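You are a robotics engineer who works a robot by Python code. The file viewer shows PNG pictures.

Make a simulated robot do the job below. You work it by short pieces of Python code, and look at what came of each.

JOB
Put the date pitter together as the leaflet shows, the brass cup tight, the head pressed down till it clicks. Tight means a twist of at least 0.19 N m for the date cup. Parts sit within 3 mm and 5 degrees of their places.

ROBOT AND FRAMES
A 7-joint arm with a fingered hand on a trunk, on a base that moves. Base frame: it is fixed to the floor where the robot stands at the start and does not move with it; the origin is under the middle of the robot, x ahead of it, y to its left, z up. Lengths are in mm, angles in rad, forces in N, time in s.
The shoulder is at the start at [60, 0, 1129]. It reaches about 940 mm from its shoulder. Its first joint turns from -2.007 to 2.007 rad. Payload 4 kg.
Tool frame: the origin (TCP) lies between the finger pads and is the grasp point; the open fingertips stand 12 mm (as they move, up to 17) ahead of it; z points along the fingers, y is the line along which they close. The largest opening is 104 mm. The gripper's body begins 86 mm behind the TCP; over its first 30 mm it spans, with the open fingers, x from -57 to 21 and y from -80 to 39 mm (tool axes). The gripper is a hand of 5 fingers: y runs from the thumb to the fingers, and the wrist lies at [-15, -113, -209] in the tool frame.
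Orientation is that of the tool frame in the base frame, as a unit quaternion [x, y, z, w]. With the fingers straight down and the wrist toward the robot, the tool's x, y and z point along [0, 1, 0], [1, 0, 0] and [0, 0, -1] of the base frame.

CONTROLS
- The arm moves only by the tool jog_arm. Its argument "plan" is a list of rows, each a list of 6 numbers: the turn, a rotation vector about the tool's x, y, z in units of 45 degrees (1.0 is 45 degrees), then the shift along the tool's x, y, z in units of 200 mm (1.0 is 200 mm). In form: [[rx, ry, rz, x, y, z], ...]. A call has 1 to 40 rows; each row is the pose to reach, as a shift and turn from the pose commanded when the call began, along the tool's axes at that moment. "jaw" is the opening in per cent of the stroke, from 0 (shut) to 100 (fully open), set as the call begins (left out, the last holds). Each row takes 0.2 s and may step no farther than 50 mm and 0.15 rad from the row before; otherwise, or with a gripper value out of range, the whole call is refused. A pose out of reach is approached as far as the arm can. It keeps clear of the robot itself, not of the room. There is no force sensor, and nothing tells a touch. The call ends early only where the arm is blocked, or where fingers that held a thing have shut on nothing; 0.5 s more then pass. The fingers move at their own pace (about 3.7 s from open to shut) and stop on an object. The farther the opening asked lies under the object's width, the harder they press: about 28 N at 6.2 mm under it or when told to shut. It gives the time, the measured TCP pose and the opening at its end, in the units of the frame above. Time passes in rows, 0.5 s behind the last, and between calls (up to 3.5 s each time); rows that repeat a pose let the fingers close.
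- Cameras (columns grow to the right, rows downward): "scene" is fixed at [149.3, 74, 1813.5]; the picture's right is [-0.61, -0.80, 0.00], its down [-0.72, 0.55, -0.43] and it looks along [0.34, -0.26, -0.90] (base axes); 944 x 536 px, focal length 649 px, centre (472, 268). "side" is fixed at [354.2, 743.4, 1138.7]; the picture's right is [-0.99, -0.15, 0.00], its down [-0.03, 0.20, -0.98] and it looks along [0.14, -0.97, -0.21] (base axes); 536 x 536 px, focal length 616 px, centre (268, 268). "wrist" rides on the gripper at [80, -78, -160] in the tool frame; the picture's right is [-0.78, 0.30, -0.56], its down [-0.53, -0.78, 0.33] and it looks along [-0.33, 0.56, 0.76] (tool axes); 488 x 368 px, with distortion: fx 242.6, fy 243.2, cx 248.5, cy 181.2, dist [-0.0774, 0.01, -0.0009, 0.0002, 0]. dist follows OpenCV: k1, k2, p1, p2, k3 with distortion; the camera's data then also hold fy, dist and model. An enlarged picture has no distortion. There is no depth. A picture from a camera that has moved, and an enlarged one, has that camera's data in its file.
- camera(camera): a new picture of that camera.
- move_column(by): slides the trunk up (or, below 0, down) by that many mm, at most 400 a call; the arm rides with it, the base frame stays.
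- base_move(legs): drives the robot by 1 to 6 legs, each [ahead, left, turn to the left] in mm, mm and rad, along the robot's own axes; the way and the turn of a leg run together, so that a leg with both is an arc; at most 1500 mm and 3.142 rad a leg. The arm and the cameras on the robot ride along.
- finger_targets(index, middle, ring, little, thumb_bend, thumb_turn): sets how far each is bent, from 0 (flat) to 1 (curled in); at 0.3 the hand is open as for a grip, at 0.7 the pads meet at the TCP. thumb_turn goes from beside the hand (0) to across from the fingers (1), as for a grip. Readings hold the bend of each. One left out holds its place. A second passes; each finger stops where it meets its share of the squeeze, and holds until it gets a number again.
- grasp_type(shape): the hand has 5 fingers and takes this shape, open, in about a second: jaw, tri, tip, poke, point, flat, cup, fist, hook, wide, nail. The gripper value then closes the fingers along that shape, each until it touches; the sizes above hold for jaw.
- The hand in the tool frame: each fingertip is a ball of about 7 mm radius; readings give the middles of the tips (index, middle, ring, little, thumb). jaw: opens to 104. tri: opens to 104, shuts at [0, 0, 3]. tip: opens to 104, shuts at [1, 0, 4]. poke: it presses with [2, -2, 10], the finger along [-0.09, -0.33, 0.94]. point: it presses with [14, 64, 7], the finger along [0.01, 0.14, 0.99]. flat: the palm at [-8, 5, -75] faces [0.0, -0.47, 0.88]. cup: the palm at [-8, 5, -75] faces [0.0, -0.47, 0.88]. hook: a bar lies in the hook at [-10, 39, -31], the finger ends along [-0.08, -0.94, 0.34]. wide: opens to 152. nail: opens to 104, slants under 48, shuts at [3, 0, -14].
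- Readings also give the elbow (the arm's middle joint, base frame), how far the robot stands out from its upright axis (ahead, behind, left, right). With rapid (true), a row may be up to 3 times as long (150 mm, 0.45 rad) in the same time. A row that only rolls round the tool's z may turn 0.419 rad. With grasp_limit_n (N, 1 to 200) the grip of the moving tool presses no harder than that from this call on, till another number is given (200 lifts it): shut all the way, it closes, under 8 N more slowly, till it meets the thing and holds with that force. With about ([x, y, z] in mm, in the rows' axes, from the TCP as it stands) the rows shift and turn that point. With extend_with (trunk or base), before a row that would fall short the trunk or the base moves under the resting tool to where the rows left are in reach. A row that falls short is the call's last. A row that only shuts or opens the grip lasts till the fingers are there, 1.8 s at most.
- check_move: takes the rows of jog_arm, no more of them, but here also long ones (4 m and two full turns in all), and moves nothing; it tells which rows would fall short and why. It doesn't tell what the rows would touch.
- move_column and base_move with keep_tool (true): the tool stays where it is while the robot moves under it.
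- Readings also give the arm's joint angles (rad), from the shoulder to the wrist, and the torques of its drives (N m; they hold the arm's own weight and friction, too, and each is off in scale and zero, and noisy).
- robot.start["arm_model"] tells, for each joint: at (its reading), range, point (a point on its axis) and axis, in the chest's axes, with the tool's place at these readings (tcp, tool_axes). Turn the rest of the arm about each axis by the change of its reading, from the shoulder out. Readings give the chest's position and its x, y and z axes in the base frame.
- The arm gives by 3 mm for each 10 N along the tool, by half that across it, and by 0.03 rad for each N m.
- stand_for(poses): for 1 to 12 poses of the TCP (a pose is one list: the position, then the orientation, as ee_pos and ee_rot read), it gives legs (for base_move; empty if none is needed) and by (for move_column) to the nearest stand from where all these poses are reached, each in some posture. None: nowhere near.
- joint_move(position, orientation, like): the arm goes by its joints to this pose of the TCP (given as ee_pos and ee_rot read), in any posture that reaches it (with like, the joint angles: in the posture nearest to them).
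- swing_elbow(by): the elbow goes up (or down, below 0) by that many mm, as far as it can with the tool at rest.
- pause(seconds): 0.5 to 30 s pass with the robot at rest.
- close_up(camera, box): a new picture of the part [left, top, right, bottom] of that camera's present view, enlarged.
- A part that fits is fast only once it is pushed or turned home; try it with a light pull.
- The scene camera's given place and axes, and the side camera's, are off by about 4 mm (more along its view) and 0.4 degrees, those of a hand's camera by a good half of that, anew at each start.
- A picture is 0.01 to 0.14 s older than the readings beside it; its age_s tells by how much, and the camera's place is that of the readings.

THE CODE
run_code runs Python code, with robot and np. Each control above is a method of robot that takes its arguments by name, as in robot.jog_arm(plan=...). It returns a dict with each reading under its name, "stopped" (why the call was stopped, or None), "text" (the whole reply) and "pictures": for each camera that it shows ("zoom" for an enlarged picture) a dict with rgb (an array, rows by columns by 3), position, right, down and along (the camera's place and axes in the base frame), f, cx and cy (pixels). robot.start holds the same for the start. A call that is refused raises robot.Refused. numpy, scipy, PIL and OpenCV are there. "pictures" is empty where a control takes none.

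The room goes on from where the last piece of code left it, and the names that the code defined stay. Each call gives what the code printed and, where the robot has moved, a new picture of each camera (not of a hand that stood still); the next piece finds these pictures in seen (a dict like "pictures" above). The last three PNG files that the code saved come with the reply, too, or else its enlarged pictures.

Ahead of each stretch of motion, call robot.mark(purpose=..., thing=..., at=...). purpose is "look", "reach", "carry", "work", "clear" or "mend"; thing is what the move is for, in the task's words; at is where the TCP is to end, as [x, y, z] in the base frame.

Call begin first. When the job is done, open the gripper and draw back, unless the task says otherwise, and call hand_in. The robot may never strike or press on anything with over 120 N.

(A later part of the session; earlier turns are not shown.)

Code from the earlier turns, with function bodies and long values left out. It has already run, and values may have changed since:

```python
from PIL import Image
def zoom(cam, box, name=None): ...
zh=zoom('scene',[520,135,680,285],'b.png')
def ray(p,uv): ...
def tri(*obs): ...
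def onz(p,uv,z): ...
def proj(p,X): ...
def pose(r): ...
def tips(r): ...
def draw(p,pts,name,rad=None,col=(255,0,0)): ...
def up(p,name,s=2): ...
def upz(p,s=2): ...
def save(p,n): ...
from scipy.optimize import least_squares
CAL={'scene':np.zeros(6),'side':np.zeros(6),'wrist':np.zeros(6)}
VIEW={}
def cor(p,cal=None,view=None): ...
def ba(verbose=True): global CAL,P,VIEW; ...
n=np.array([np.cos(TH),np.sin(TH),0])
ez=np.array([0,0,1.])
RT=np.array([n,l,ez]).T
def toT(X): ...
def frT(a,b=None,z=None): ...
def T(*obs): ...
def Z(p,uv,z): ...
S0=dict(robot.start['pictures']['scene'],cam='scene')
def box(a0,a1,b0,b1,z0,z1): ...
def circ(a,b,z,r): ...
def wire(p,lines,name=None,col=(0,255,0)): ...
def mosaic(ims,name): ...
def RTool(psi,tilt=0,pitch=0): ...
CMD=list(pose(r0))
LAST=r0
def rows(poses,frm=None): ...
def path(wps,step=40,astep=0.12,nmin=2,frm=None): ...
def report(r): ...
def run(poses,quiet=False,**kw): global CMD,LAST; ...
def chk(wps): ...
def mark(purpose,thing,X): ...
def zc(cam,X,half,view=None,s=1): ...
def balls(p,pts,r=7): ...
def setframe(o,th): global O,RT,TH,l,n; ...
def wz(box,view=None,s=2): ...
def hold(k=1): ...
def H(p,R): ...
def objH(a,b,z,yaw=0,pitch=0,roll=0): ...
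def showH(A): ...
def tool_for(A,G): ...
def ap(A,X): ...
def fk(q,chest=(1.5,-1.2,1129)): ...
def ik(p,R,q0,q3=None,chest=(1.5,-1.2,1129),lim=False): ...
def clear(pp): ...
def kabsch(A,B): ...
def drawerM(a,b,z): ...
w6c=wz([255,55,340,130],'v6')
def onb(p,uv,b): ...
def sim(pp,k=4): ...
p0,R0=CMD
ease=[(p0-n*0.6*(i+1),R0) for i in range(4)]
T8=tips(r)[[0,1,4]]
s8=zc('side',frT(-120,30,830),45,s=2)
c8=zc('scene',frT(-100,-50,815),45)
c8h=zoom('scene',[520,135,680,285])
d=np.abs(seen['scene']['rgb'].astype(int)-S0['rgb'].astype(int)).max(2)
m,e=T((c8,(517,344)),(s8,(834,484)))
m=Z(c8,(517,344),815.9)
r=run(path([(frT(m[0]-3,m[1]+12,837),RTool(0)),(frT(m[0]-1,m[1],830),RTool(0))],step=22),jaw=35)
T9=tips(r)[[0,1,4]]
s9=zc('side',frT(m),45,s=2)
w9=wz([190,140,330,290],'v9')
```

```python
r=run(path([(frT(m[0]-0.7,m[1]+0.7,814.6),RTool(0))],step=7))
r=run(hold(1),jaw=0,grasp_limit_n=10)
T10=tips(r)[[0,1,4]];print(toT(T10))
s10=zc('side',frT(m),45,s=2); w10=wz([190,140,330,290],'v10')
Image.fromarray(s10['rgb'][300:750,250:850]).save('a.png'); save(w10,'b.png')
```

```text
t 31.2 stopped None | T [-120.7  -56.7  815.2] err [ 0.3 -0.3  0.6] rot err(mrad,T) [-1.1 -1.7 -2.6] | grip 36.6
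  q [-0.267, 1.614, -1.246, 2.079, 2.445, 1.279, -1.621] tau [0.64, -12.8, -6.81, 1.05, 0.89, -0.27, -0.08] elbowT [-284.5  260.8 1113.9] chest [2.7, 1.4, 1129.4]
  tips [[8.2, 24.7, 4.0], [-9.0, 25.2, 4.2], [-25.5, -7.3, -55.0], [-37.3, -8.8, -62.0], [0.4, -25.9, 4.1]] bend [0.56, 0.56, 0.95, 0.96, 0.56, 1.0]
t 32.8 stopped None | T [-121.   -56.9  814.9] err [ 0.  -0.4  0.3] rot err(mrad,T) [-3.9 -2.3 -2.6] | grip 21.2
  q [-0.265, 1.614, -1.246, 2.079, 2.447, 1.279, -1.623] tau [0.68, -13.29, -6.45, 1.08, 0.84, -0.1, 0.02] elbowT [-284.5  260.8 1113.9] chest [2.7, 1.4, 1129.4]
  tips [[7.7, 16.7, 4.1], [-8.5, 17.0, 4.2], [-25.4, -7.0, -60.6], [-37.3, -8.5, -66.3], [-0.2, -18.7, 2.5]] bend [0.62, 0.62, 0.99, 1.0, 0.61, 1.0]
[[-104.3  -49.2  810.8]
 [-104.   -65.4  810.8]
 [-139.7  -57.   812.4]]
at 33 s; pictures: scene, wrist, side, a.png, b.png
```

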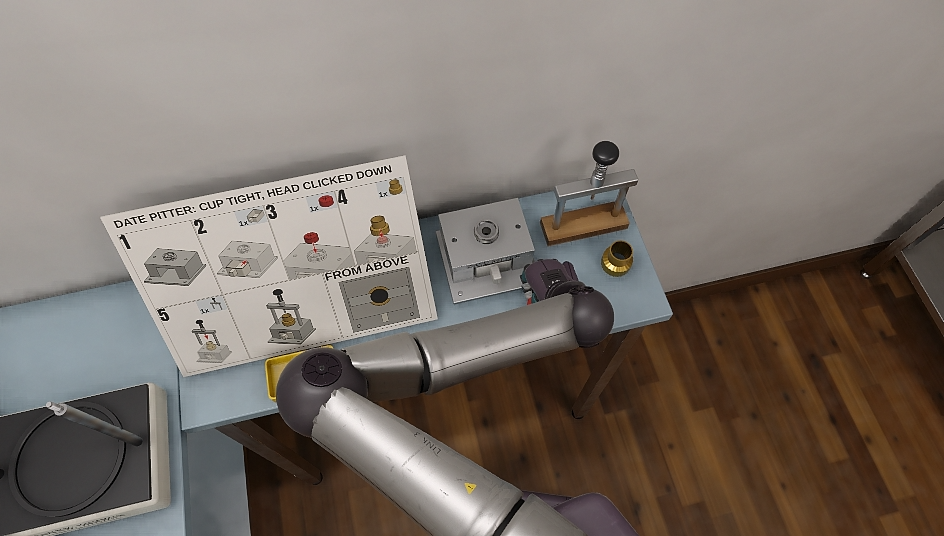

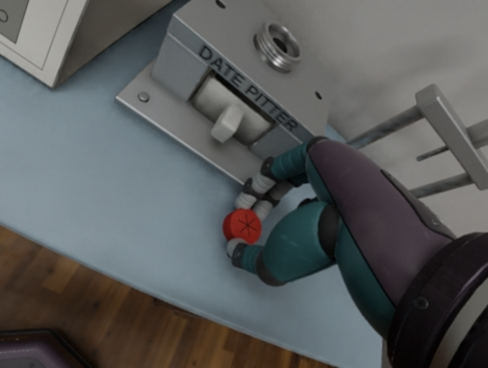

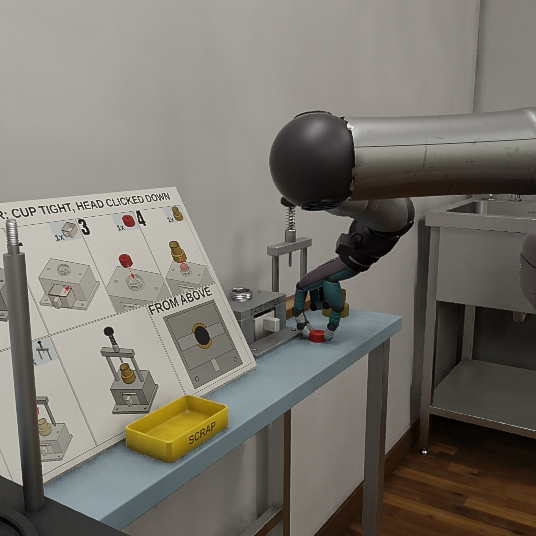

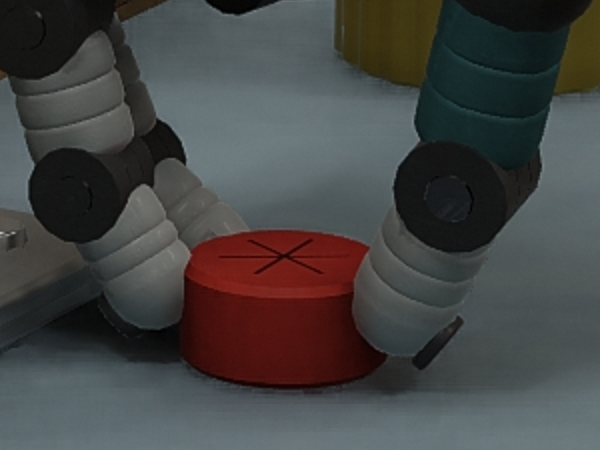

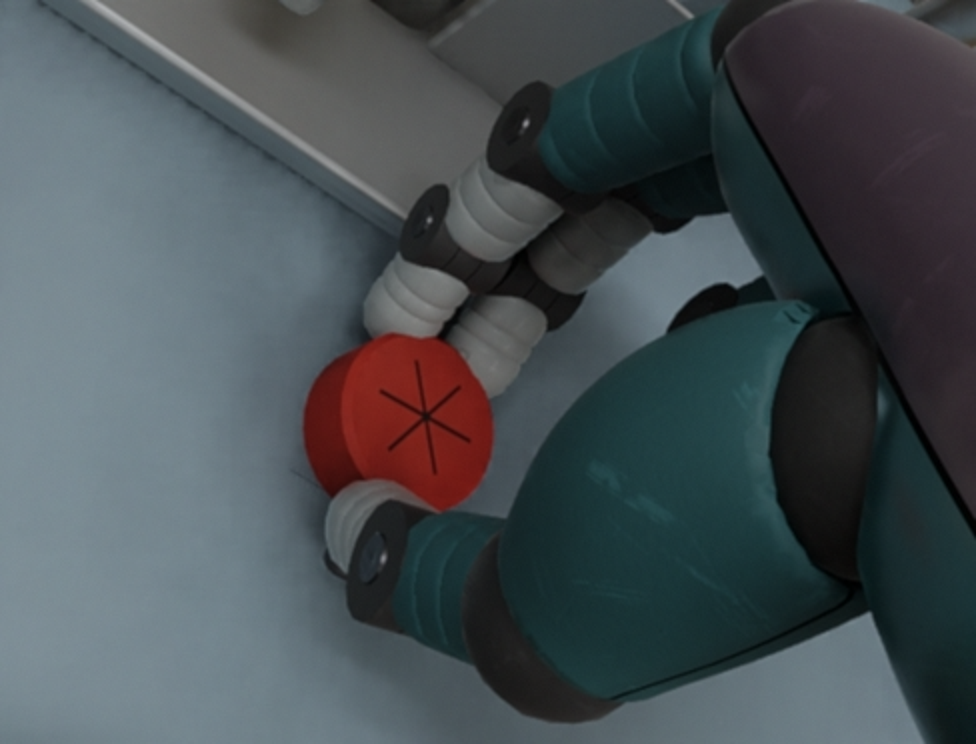

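```python
mark('carry','red membrane',frT(0,0,895))
pp=path([(frT(-119,-55,880),RTool(2)),(frT(-70,-33,922),RTool(12)),(frT(-4,-2,918),RTool(24)),(frT(0,0,903),RTool(25))],step=24)
r=run(pp)
s11=zc('side',frT(0,0,890),45,s=2); w11=wz([180,160,300,280],'v11'); c11=zc('scene',frT(0,0,890),45)
save(s11,'a.png'); save(w11,'b.png'); save(c11,'c.png')
```

```text
t 35.8 stopped None | T [ -0.    0.5 905.5] err [-0.   0.5  2.5] rot err(mrad,T) [-1.2  2.6 -0.4] | grip 21.9
  q [-0.192, 1.491, -1.456, 1.677, 2.155, 1.431, -1.588] tau [0.57, -16.01, -7.93, -1.25, 0.96, -0.26, -0.01] elbowT [-263.2  241.7 1157.8] chest [3.0, 1.2, 1129.3]
  tips [[7.7, 16.7, 4.1], [-8.5, 17.0, 4.2], [-24.9, -5.3, -65.6], [-37.1, -6.0, -72.4], [-0.2, -18.7, 2.5]] bend [0.62, 0.62, 1.0, 1.0, 0.61, 1.0]
at 36 s; pictures: scene, wrist, side, a.png, b.png, c.png
```

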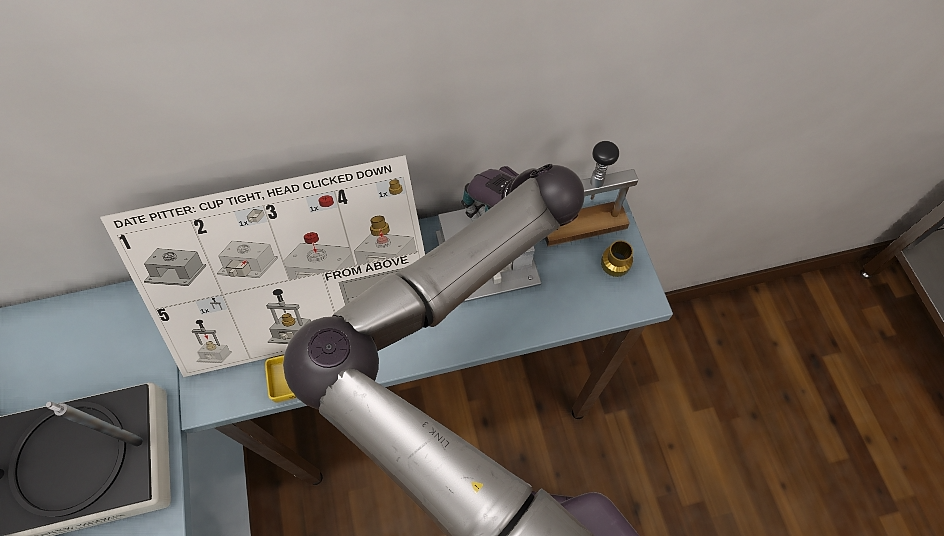

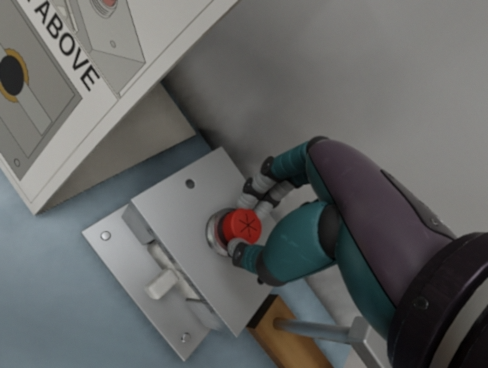

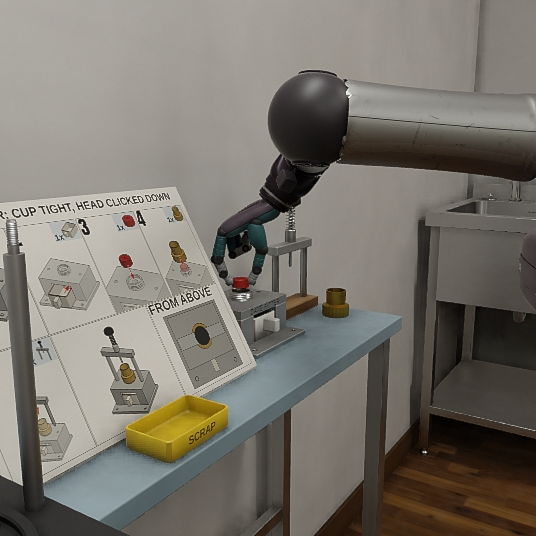

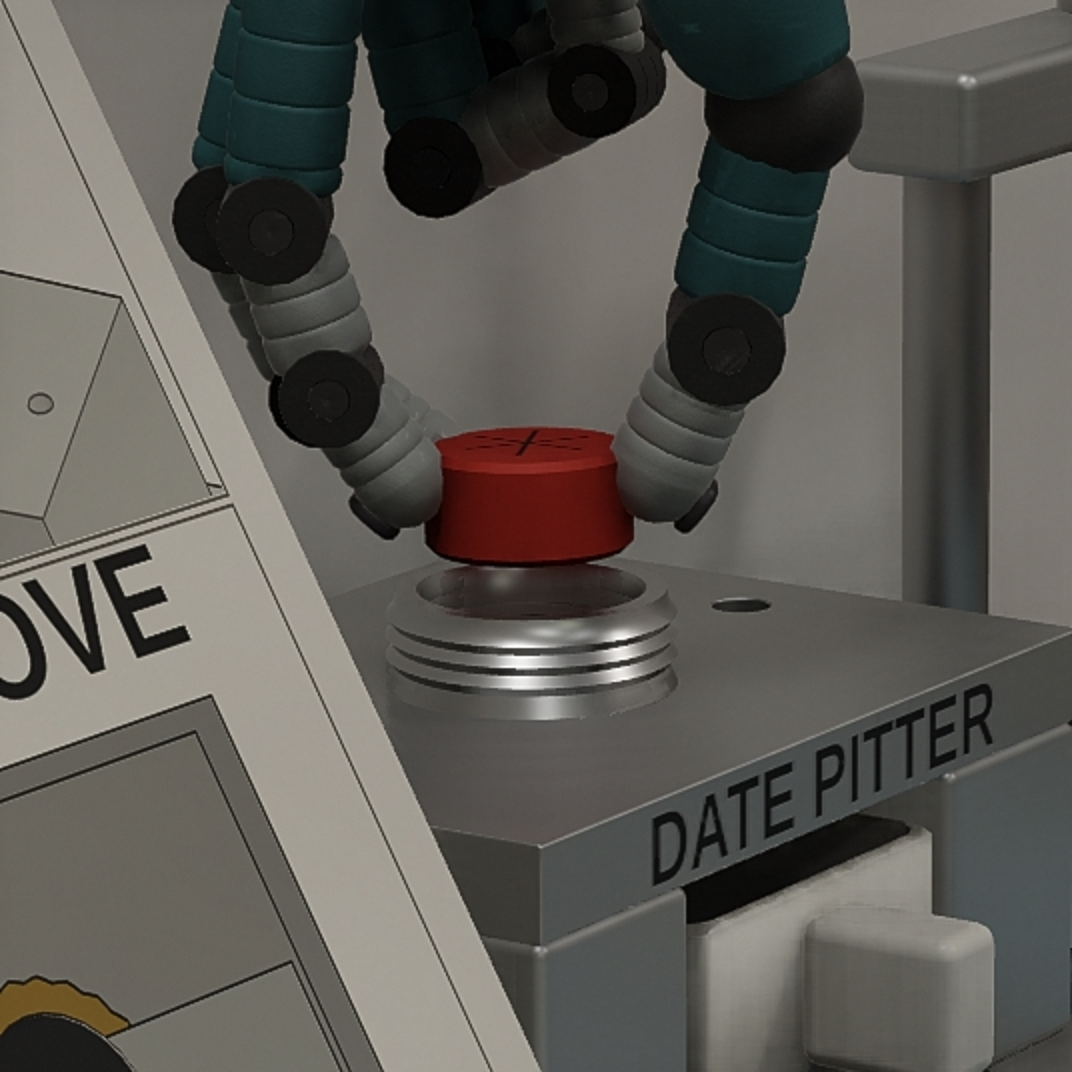

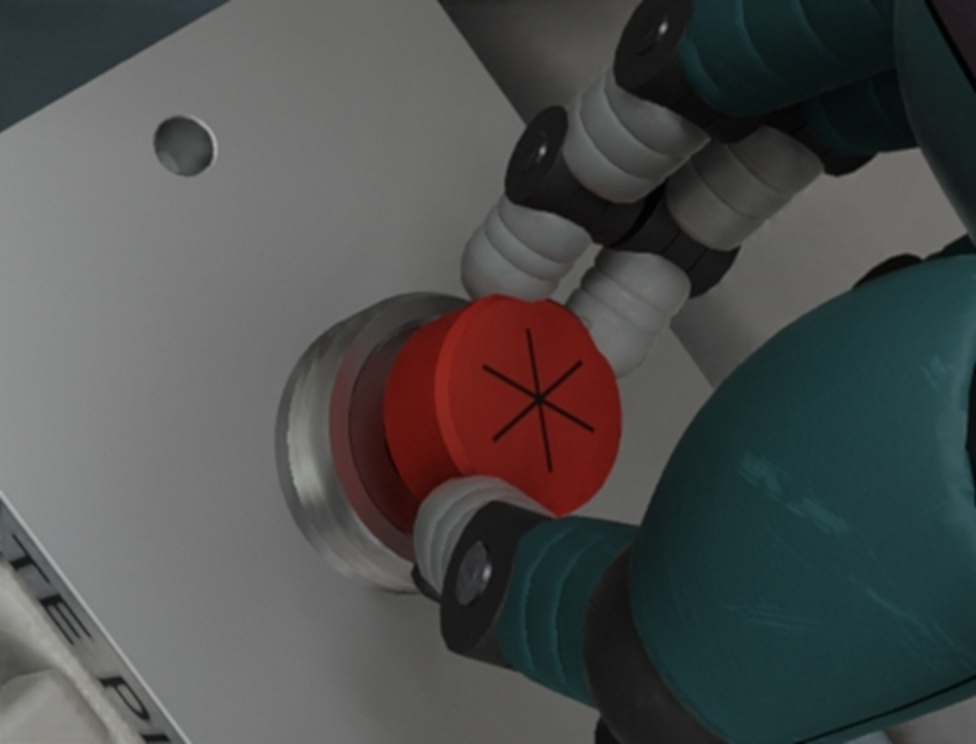

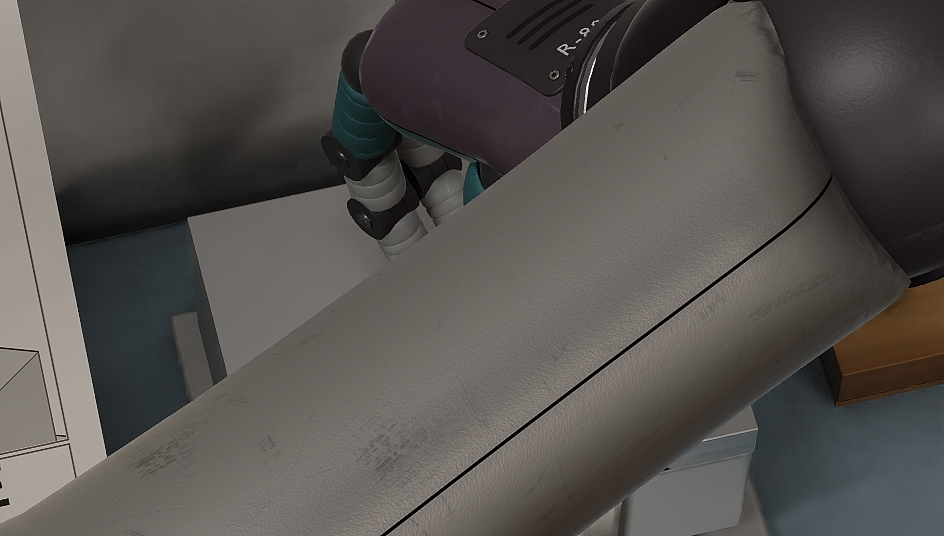

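```python
def fixview(v,obs,lines=()):
    def res(x):
        r=list(x/np.array([.002,.002,.002,.8,.8,.8]))
        for p,uv,X in obs:
            q=cor(p,CAL,{v:x}); r+=list((proj(q,X)-uv)*np.linalg.norm(X-q['position'])/q['f']/0.2)
        return r
    VIEW[v]=least_squares(res,np.zeros(6),x_scale='jac').x; print(v,np.degrees(VIEW[v][:3]).round(2).tolist(),VIEW[v][3:],(np.array(res(VIEW[v])[6:])*.2))
fixview('v11',[(w11,(185,146),P['hole L'])])
m,e=T((s11,(527,443)),(w11,(539,399)));print(m,e)
BOSS=circ(0,0,884.4,16.3)+circ(0,0,870.3,20.7)+box(-49.7,54.2,-69.7,69.7,856,870.3)
ax=circ(m[0],m[1],m[2]-1.2,15)+circ(m[0],m[1],m[2]-13.6,15)
mosaic([wire(s11,BOSS+ax)[350:760,330:730],wire(w11,BOSS+ax)[220:630,230:700]],'a.png')
```

```text
v11 [0.01, 0.0, 0.0] [ 0.  -0.2  0. ] [ 0. -0.]
[  0.3   0.3 905.7] [0.1, 0.1]
at 36 s; pictures: a.png
```

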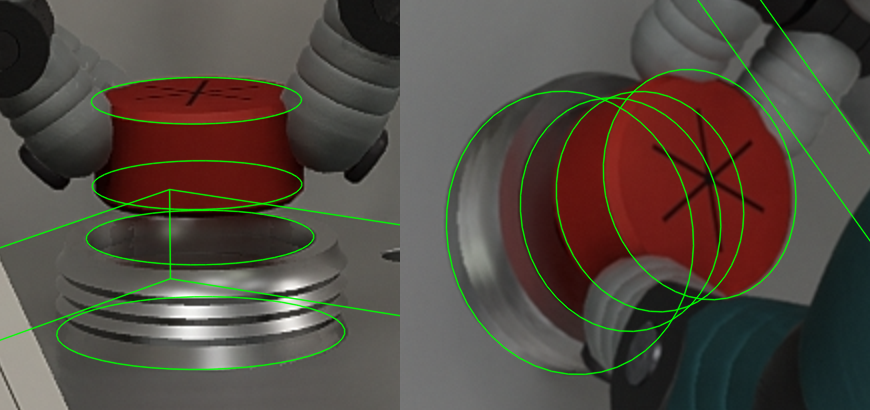

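```python
r=run(path([(CMD[0]+RT@np.array([-0.4,0,-10.2]),CMD[1])],step=3.5))
s12=zc('side',frT(0,0,890),45,s=2); w12=wz([180,160,300,280],'v12')
mosaic([s12['rgb'][350:760,300:760],w12['rgb'][220:630,230:700]],'a.png')
```

```text
t 36.9 stopped None | T [ -0.5  -0.3 895.6] err [-0.1 -0.3  2.8] rot err(mrad,T) [-1.4 -3.7 -1.8] | grip 22.2
  q [-0.187, 1.503, -1.438, 1.676, 2.173, 1.415, -1.602] tau [0.94, -13.0, -5.4, 0.18, 0.07, -0.64, -0.12] elbowT [-267.5  238.1 1153.6] chest [2.7, 1.6, 1129.4]
  tips [[7.7, 16.7, 4.1], [-8.5, 17.0, 4.2], [-24.9, -5.3, -65.6], [-37.1, -6.0, -72.4], [-0.2, -18.7, 2.5]] bend [0.62, 0.63, 1.0, 1.0, 0.61, 1.0]
at 37 s; pictures: scene, wrist, side, a.png
```

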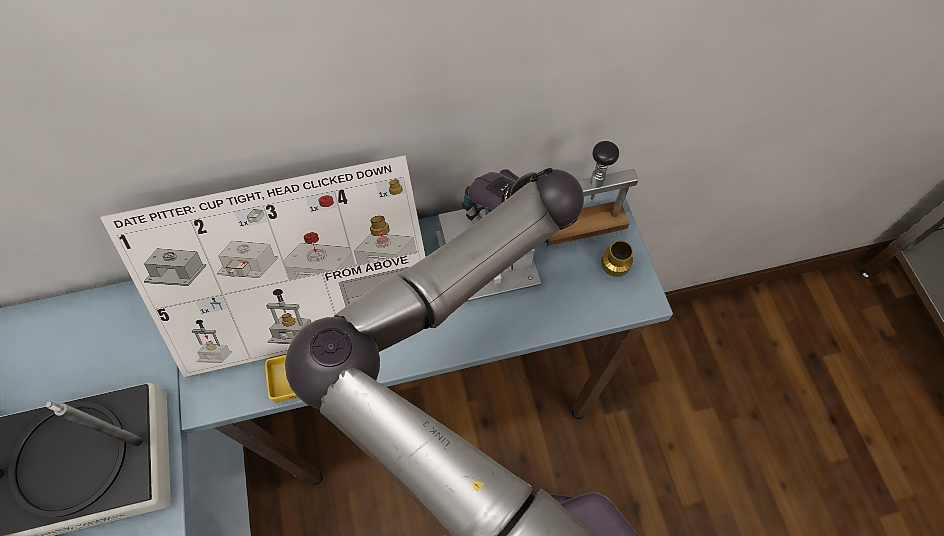

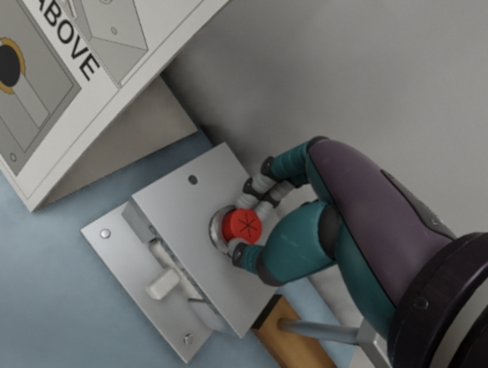

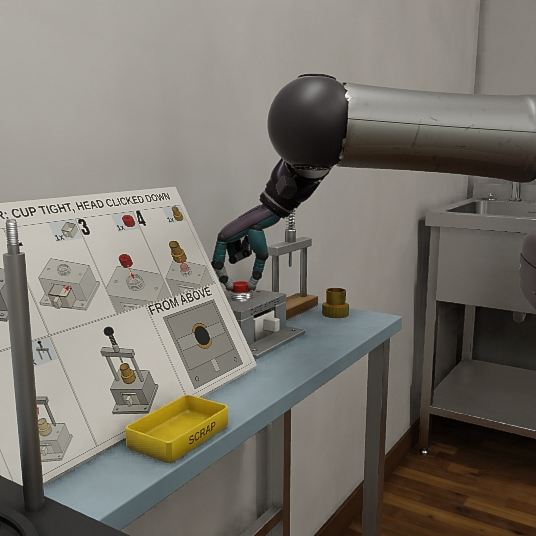

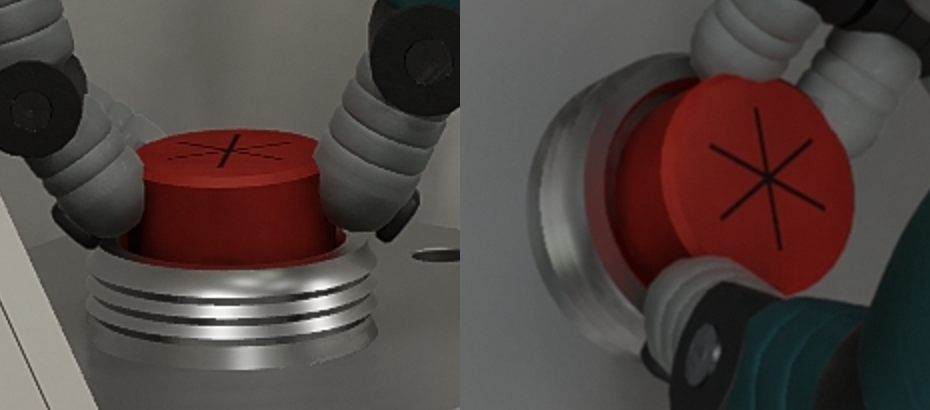

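```python
mark('clear','red membrane',CMD[0]+ez*2)
r=run(path([(CMD[0]+ez*1.5,CMD[1])],nmin=4),jaw=36)
s13=zc('side',frT(0,0,890),45,s=2); w13=wz([180,160,300,280],'v13')
mosaic([s13['rgb'][350:760,300:760],w13['rgb'][220:630,230:700]],'a.png')
```

```text
t 38.9 stopped None | T [ -1.   -1.5 893.8] err [-0.6 -1.5 -0.5] rot err(mrad,T) [-1.2  2.6 -3.2] | grip 38.1
  q [-0.185, 1.503, -1.435, 1.677, 2.171, 1.417, -1.604] tau [0.67, -17.3, -7.77, -0.23, 0.74, -0.09, -0.1] elbowT [-266.6  241.3 1155.9] chest [3.0, 1.2, 1129.3]
  tips [[7.8, 25.5, 4.2], [-9.2, 25.0, 4.4], [-25.6, -7.5, -55.8], [-36.0, -8.9, -61.8], [0.2, -26.9, 3.1]] bend [0.56, 0.55, 0.95, 0.96, 0.55, 1.0]
at 39 s; pictures: scene, wrist, side, a.png
```

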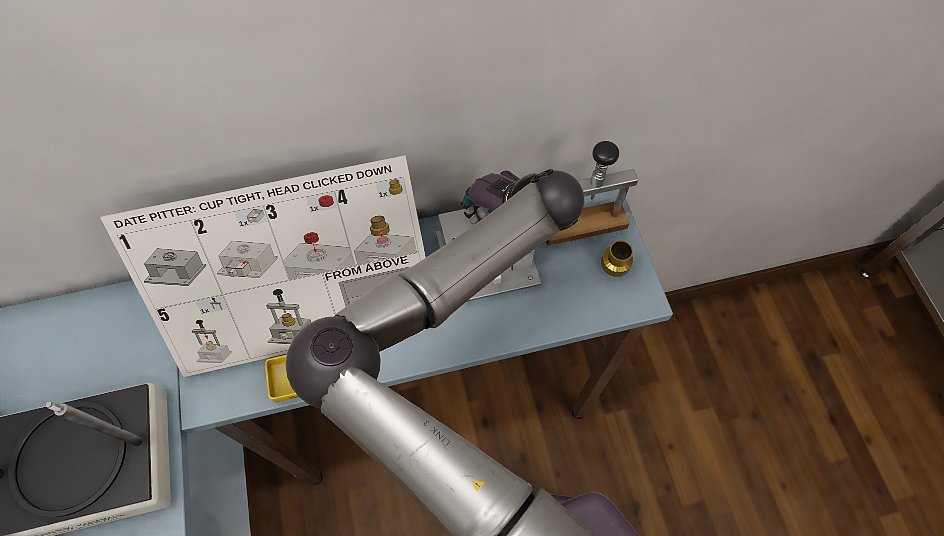

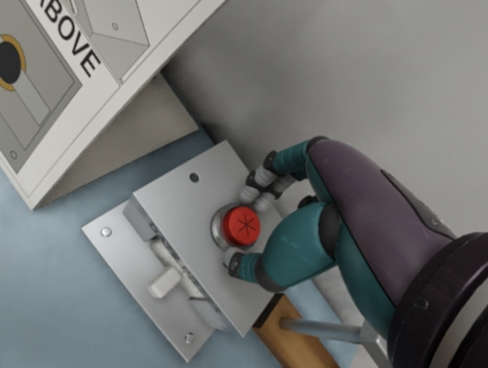

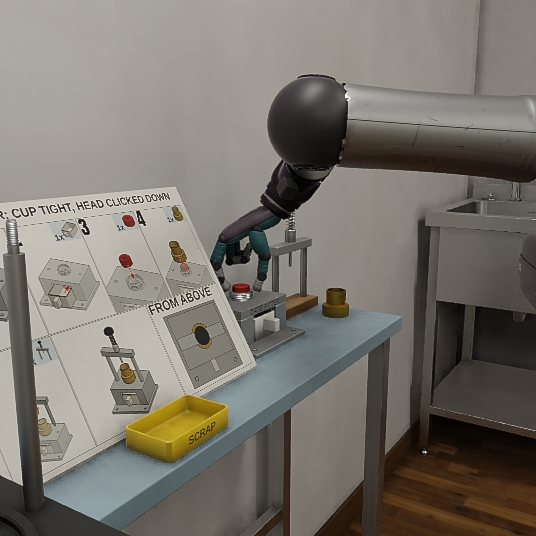

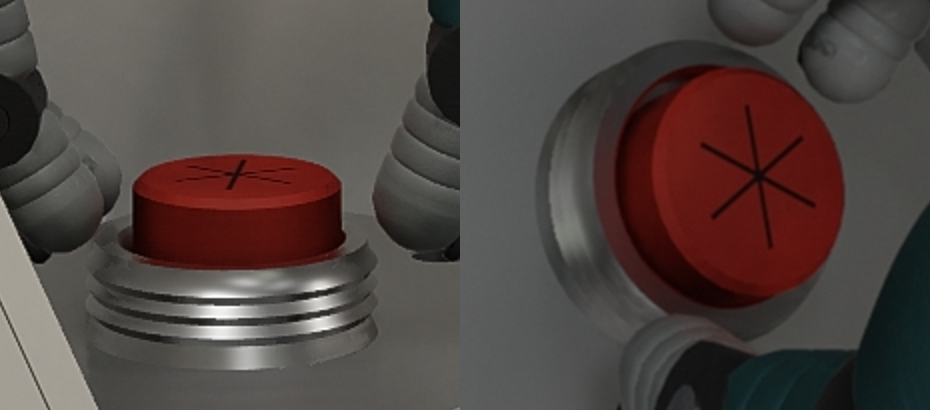

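```python
fixview('v13',[(w13,(218,103),P['hole L'])]) if False else None
print('membrane',T((s13,(536,525)),(w13,(528,396))))
def cupM(a,b,z): return circ(a,b,z,26)+circ(a,b,z+20.5,26)+circ(a,b,z+24,19)+circ(a,b,z+49.2,19)
ca,cb=-76.5,-215.1
c13=zc('scene',frT(ca,cb,825),45); s13c=zc('side',frT(ca,cb,825),45)
mosaic([wire(c13,cupM(ca,cb,801.3))[:,300:650],wire(s13c,cupM(ca,cb,801.3))[:,100:440],wire(w6c,cupM(ca,cb,801.3))[100:660,260:700]],'a.png')
qn=np.array(LAST['joint angles'])
for q3 in (-1.44,-1.0,-0.5,0):
    q=qn.copy();print('q3',q3)
    for psi in (25,60,90,60,25,0,-30):
        q,c=ik(frT(0,0,915),RTool(psi),q,q3)
        if psi in(90,0,-30): print('  ',psi,q.round(2).tolist(),toT(fk(q)[1][3]),toT(fk(q)[1][5]))
_=chk([(frT(-5,-5,930),RTool(25)),(frT(-80,-120,930),RTool(45)),(frT(ca,cb,843),RTool(70)),(frT(-80,-150,950),RTool(80)),(frT(0,0,925),RTool(90)),(frT(0,0,920),RTool(30)),(frT(0,0,920),RTool(-30)),(frT(0,0,920),RTool(30)),(frT(0,0,920),RTool(90))])
```

```text
membrane (array([ -1.1,  -0.3, 893.7]), [0.1, 0.1])
q3 -1.44
   90 [0.12, 1.5, -1.44, 1.14, 1.9, 1.95, -2.34] [-219.1  145.1 1154.7] [  15.  -113.5 1124.1]
   0 [-0.33, 1.43, -1.44, 1.77, 2.06, 1.12, -1.2] [-297.6  277.8 1178. ] [-113.4  -15.1 1124.2]
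   -30 [-0.45, 1.43, -1.44, 1.75, 1.74, 0.82, -0.48] [-328.9  308.1 1177.3] [-105.7   43.6 1124.2]
q3 -1.0
   90 [0.21, 1.25, -1.0, 1.14, 1.47, 1.69, -2.37] [-228.   110.1 1240.5] [  15.  -113.5 1124.1]
   0 [-0.16, 1.0, -1.0, 1.77, 1.81, 0.69, -1.4] [-305.8  204.5 1317.5] [-113.4  -15.1 1124.2]
   -30 [-0.29, 1.01, -1.0, 1.75, 1.33, 0.37, -0.45] [-327.4  235.4 1315.6] [-105.7   43.6 1124.2]
q3 -0.5
   90 [0.42, 1.07, -0.5, 1.14, 1.06, 1.44, -2.29] [-246.6   41.1 1298.1] [  15.  -113.5 1124.1]
   0 [0.17, 0.76, -0.5, 1.77, 1.6, 0.34, -1.5] [-318.7  102.9 1382.1] [-113.4  -15.  1124.2]
   -30 [0.04, 0.77, -0.5, 1.76, 3.0, -0.14, -2.38] [-326.7  133.7 1380.4] [-105.8   43.8 1124.1]
q3 0
   90 [0.68, 1.01, 0.0, 1.14, 0.65, 1.26, -2.13] [-267.6  -35.4 1315.5] [  15.  -113.5 1124.2]
   0 [0.55, 0.7, -0.0, 1.77, 1.17, 0.09, -1.27] [-330.4   13.9 1397.5] [-113.4  -15.1 1124.2]
   -30 [0.41, 0.71, 0.0, 1.75, 1.89, -0.32, -1.47] [-326.5   43.7 1395.9] [-105.8   43.7 1124.2]
every row is in reach
fingertips at the last pose, as now bent (base frame): [[553.0, -235.0, 916.0], [569.0, -242.0, 916.0], [570.0, -279.0, 976.0], [579.0, -285.0, 982.0], [539.0, -287.0, 917.0]]
at 39 s; pictures: scene, wrist, side, a.png
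```

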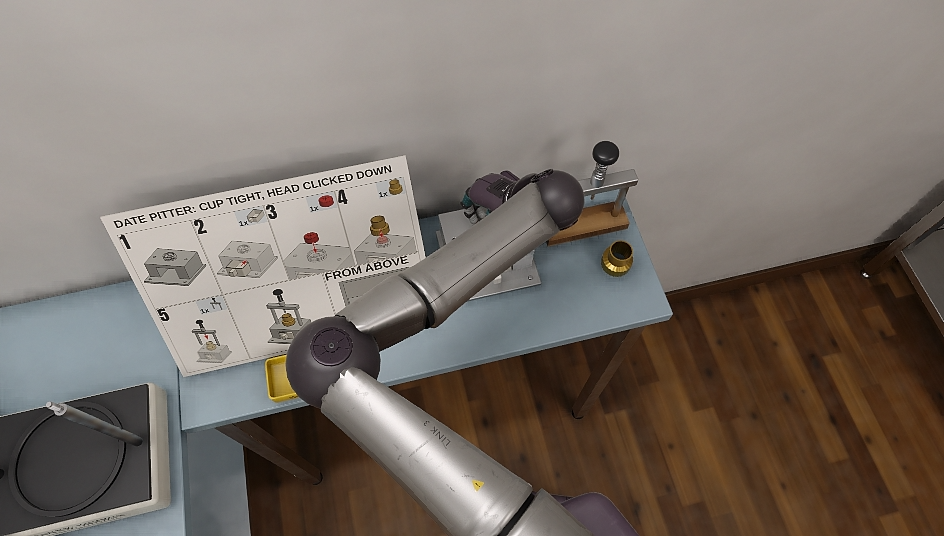

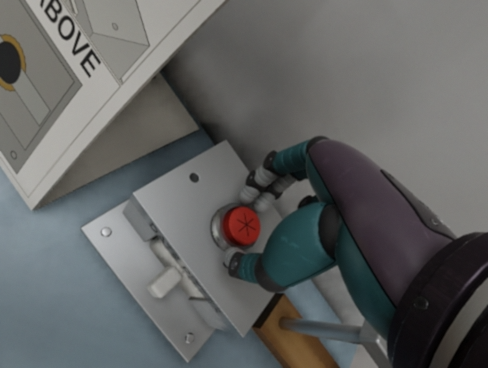

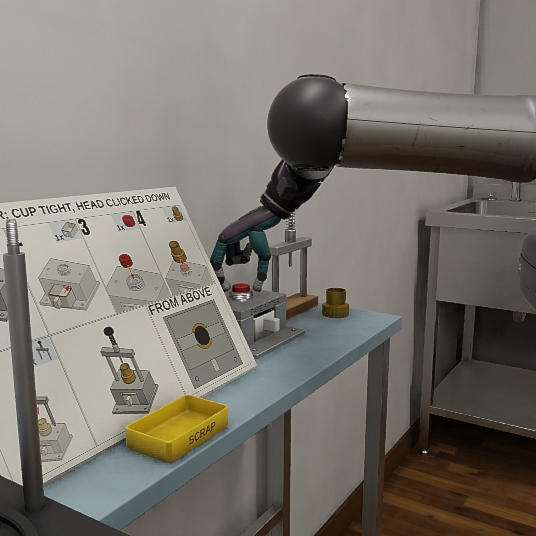

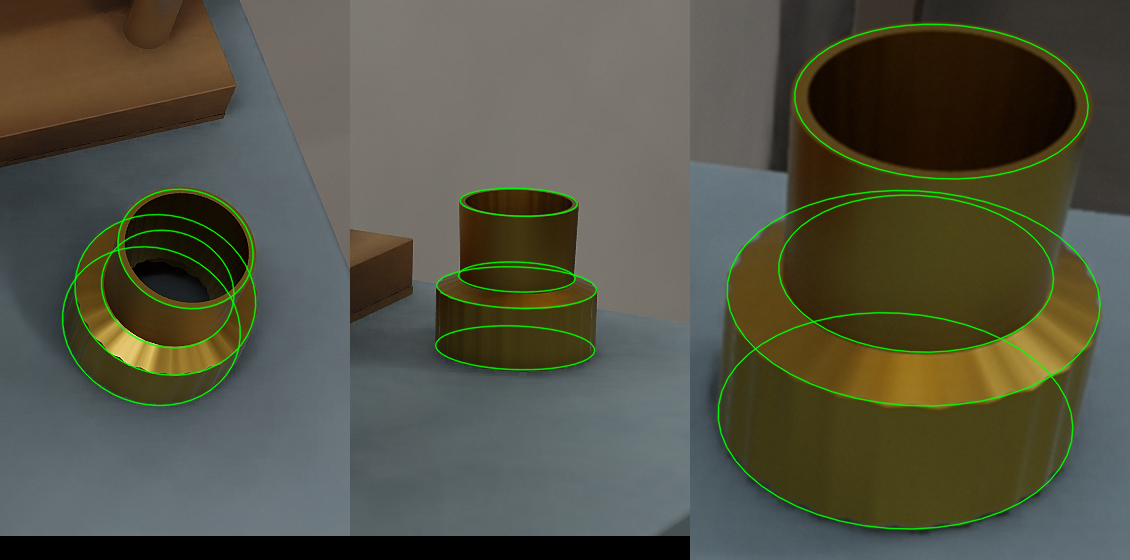

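```python
mark('reach','brass cup',frT(ca,cb,842))
pp=path([(frT(-3,-2,922),RTool(25)),(frT(-85,-85,925),RTool(35)),(frT(-88,-195,895),RTool(47)),(frT(ca,cb,870),RTool(50))],step=28)
r=run(pp,jaw=52)
T14=tips(r)[[0,1,4]];print(toT(T14))
s14=zc('side',frT(ca,cb,850),45,s=2); w14=wz([170,150,310,290],'v14')
wire(s14,balls(s14,T14)+cupM(ca,cb,801.3),'a.png'); wire(w14,cupM(ca,cb,801.3),'b.png')
```

```text
t 42.7 stopped None | T [ -76.1 -216.2  869.3] err [ 0.4 -1.1 -0.7] rot err(mrad,T) [ 4.2  1.4 -8.5] | grip 52.7
  q [0.494, 1.422, -1.229, 1.34, 1.841, 1.695, -2.271] tau [0.06, -19.45, -5.87, -2.07, 0.6, 0.38, -0.02] elbowT [-209.2   15.3 1183.5] chest [1.8, -0.3, 1130.2]
  tips [[8.0, 33.7, 4.1], [-8.6, 34.0, 4.3], [-25.6, -7.5, -55.8], [-36.0, -8.9, -61.8], [-0.3, -33.9, 2.7]] bend [0.49, 0.49, 0.95, 0.96, 0.51, 1.0]
[[ -60.3 -185.4  865.3]
 [ -47.5 -196.   865. ]
 [ -97.9 -242.2  866.5]]
at 43 s; pictures: scene, wrist, side, a.png, b.png
```

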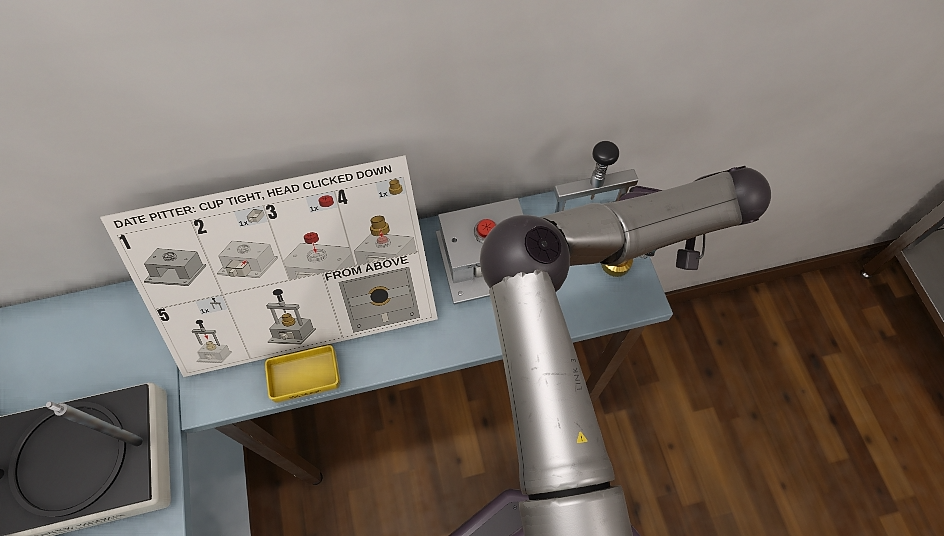

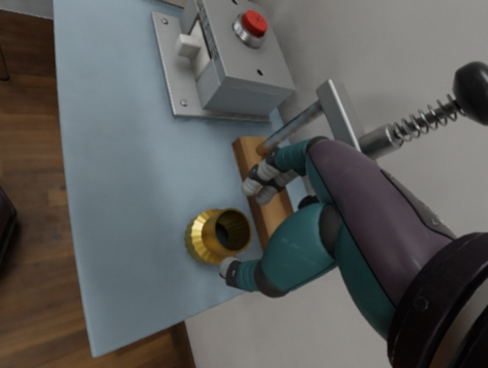

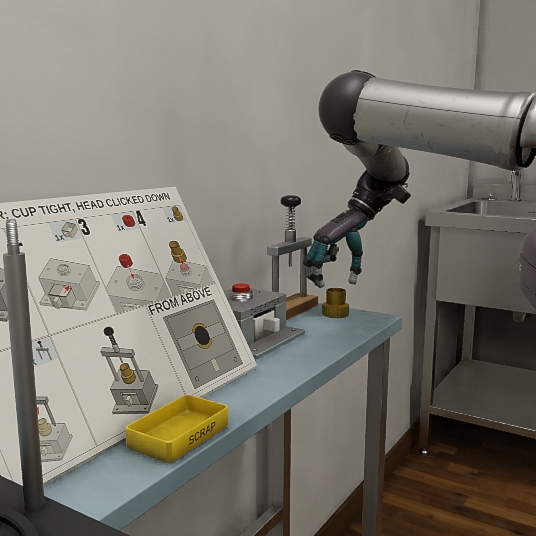

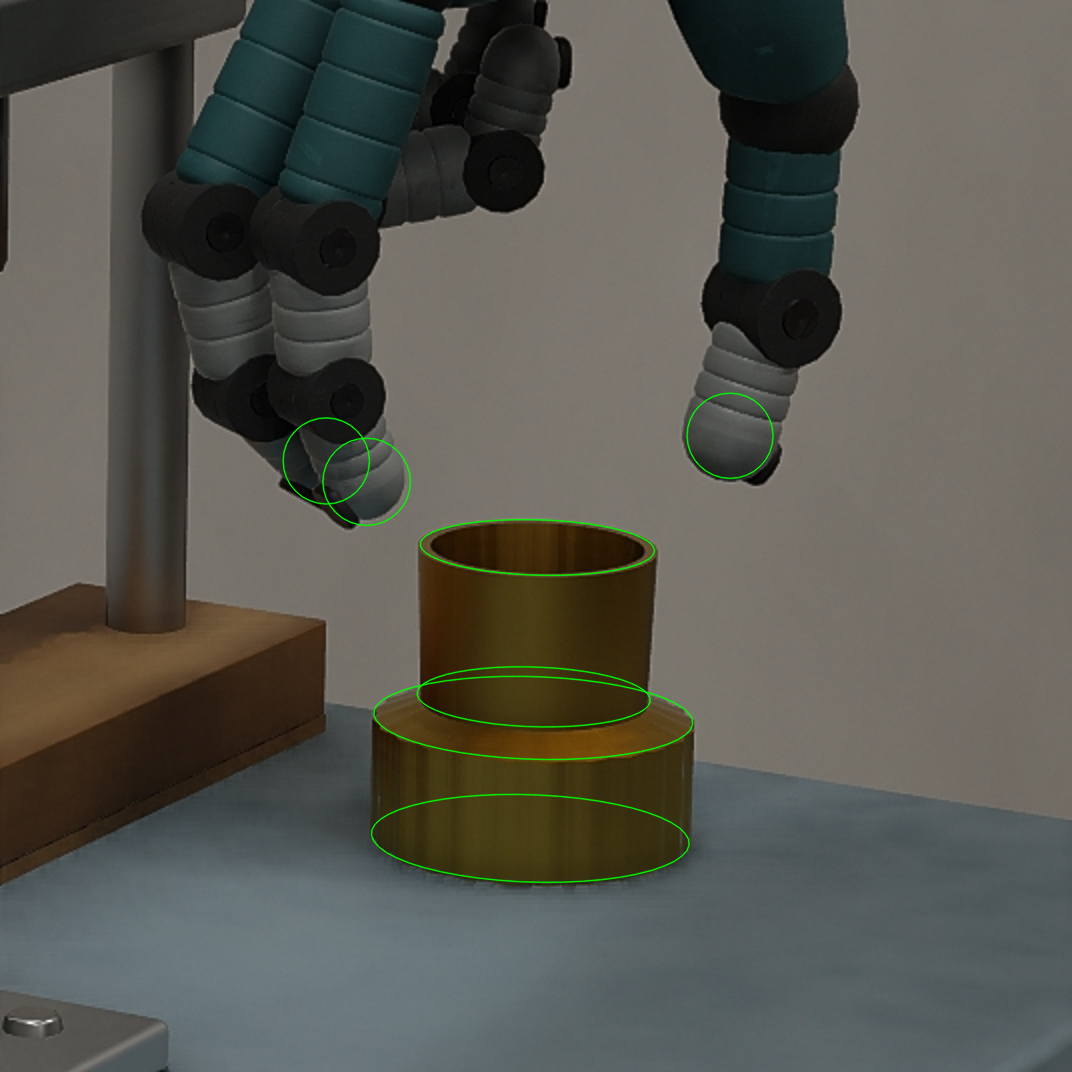

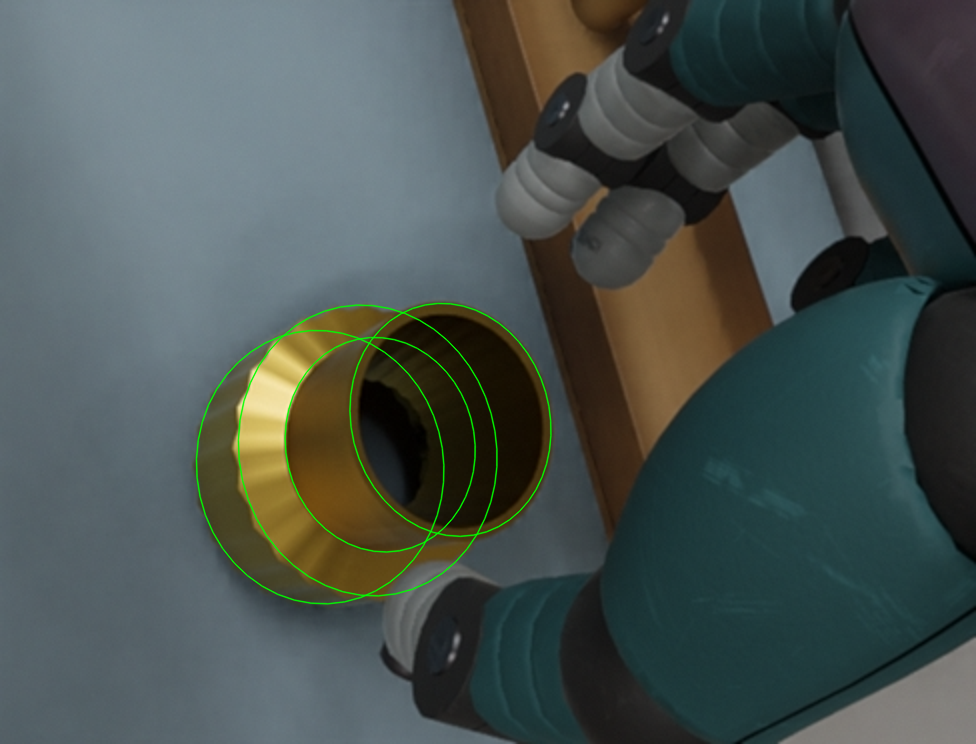

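```python
w14h=wz([225,30,488,200],'v14'); w14b=wz([140,0,300,125],'v14')
r=run(path([(frT(-77.2,-214.6,841.3),RTool(50))],step=10))
r=run(hold(1),jaw=0,grasp_limit_n=20)
T15=tips(r)[[0,1,4]];print(toT(T15))
s15=zc('side',frT(ca,cb,850),45,s=2); w15=wz([170,150,310,290],'v15')
mosaic([wire(s15,cupM(ca,cb,801.3))[350:950,280:800],wire(w15,cupM(ca,cb,801.3))[100:700,200:800]],'a.png')
```

```text
t 43.8 stopped None | T [ -78.1 -214.2  840.1] err [-0.9  0.4 -1.2] rot err(mrad,T) [ 4.2  1.4 -8.5] | grip 52.7
  q [0.499, 1.47, -1.203, 1.333, 1.873, 1.667, -2.295] tau [0.59, -18.41, -5.7, -1.8, 0.68, 0.3, -0.1] elbowT [-205.4   11.4 1166.1] chest [2.1, -1.4, 1128.8]
  tips [[8.0, 33.7, 4.1], [-8.6, 34.0, 4.3], [-25.6, -7.5, -55.8], [-36.0, -8.9, -61.8], [-0.3, -33.9, 2.7]] bend [0.49, 0.49, 0.95, 0.96, 0.51, 1.0]
t 45.6 stopped None | T [ -78.1 -214.1  840.1] err [-0.9  0.5 -1.2] rot err(mrad,T) [ 4.2  1.4 -8.5] | grip 30.1
  q [0.499, 1.47, -1.203, 1.333, 1.874, 1.667, -2.295] tau [1.05, -18.56, -6.14, -2.17, 0.68, 0.35, 0.0] elbowT [-205.4   11.4 1166.1] chest [2.1, -1.4, 1128.8]
  tips [[9.1, 19.8, 3.7], [-8.9, 22.5, 4.1], [-24.2, -6.9, -60.5], [-36.0, -8.2, -65.9], [1.4, -23.8, 2.5]] bend [0.6, 0.59, 0.99, 1.0, 0.57, 1.0]
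[[ -72.2 -193.1  836.5]
 [ -56.8 -202.7  836. ]
 [ -94.7 -231.3  837.5]]
at 46 s; pictures: scene, wrist, side, a.png
```

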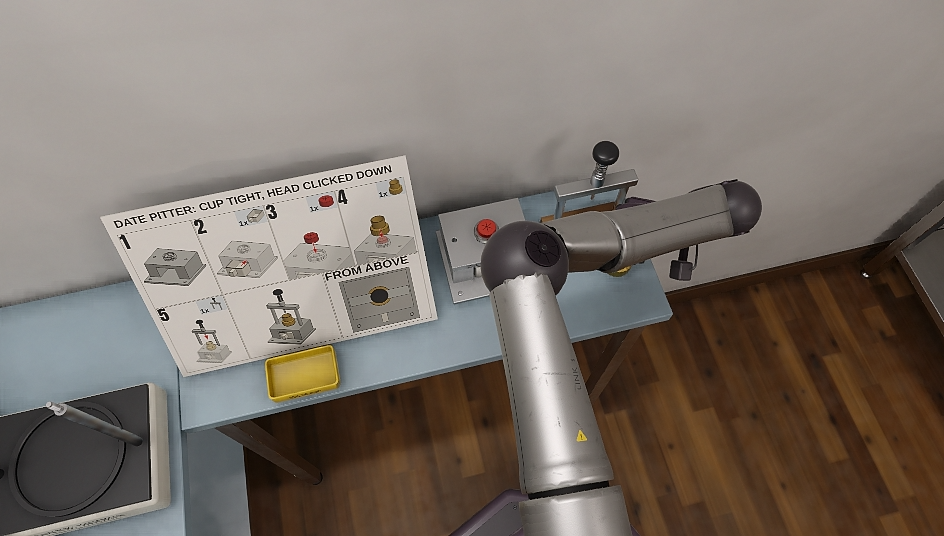

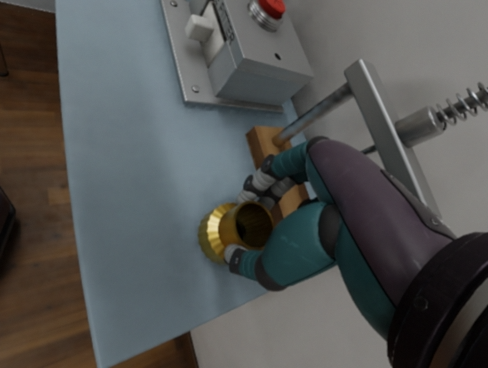

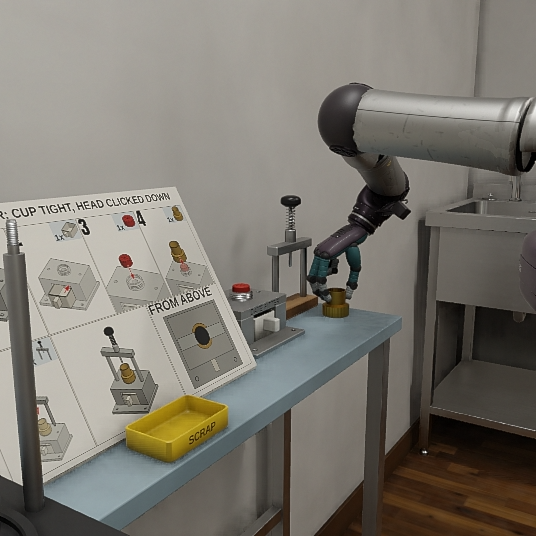

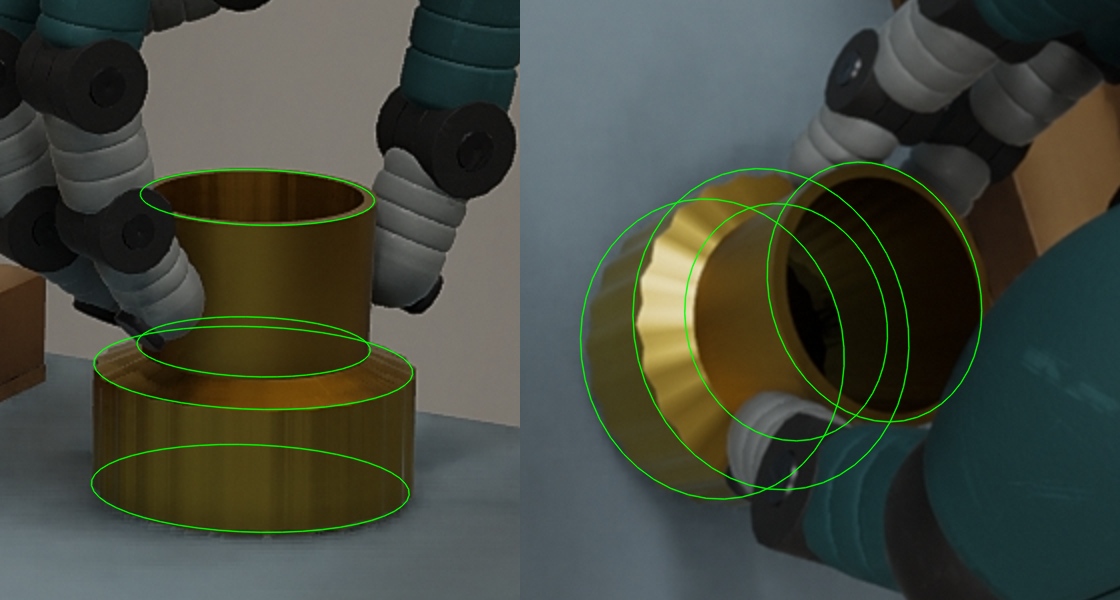

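```python
mark('carry','brass cup',frT(0,0,920))
pp=path([(frT(-86,-205,890),RTool(52)),(frT(-75,-85,955),RTool(66)),(frT(-8,-4,957),RTool(83)),(frT(-1.5,0,938),RTool(85))],step=26)
r=run(pp)
s16=zc('side',frT(0,0,905),45,s=2); w16=wz([160,150,300,290],'v16')
save(s16,'a.png');save(w16,'b.png')
```

```text
t 49.3 stopped None | T [ -0.8   0.  936.6] err [ 0.7  0.  -1.4] rot err(mrad,T) [ 0.3 -2.  -3. ] | grip 28.5
  q [0.171, 1.216, -1.072, 1.201, 1.525, 1.703, -2.309] tau [0.6, -19.51, -4.99, -4.49, 0.8, 0.4, -0.06] elbowT [-237.3  120.1 1250.3] chest [1.4, 0.5, 1129.1]
  tips [[7.1, 19.7, 3.5], [-8.9, 22.5, 4.1], [-25.0, -4.3, -66.2], [-37.6, -6.8, -71.1], [-0.6, -24.0, 2.4]] bend [0.6, 0.59, 1.0, 1.0, 0.57, 1.0]
at 49 s; pictures: scene, wrist, side, a.png, b.png
```

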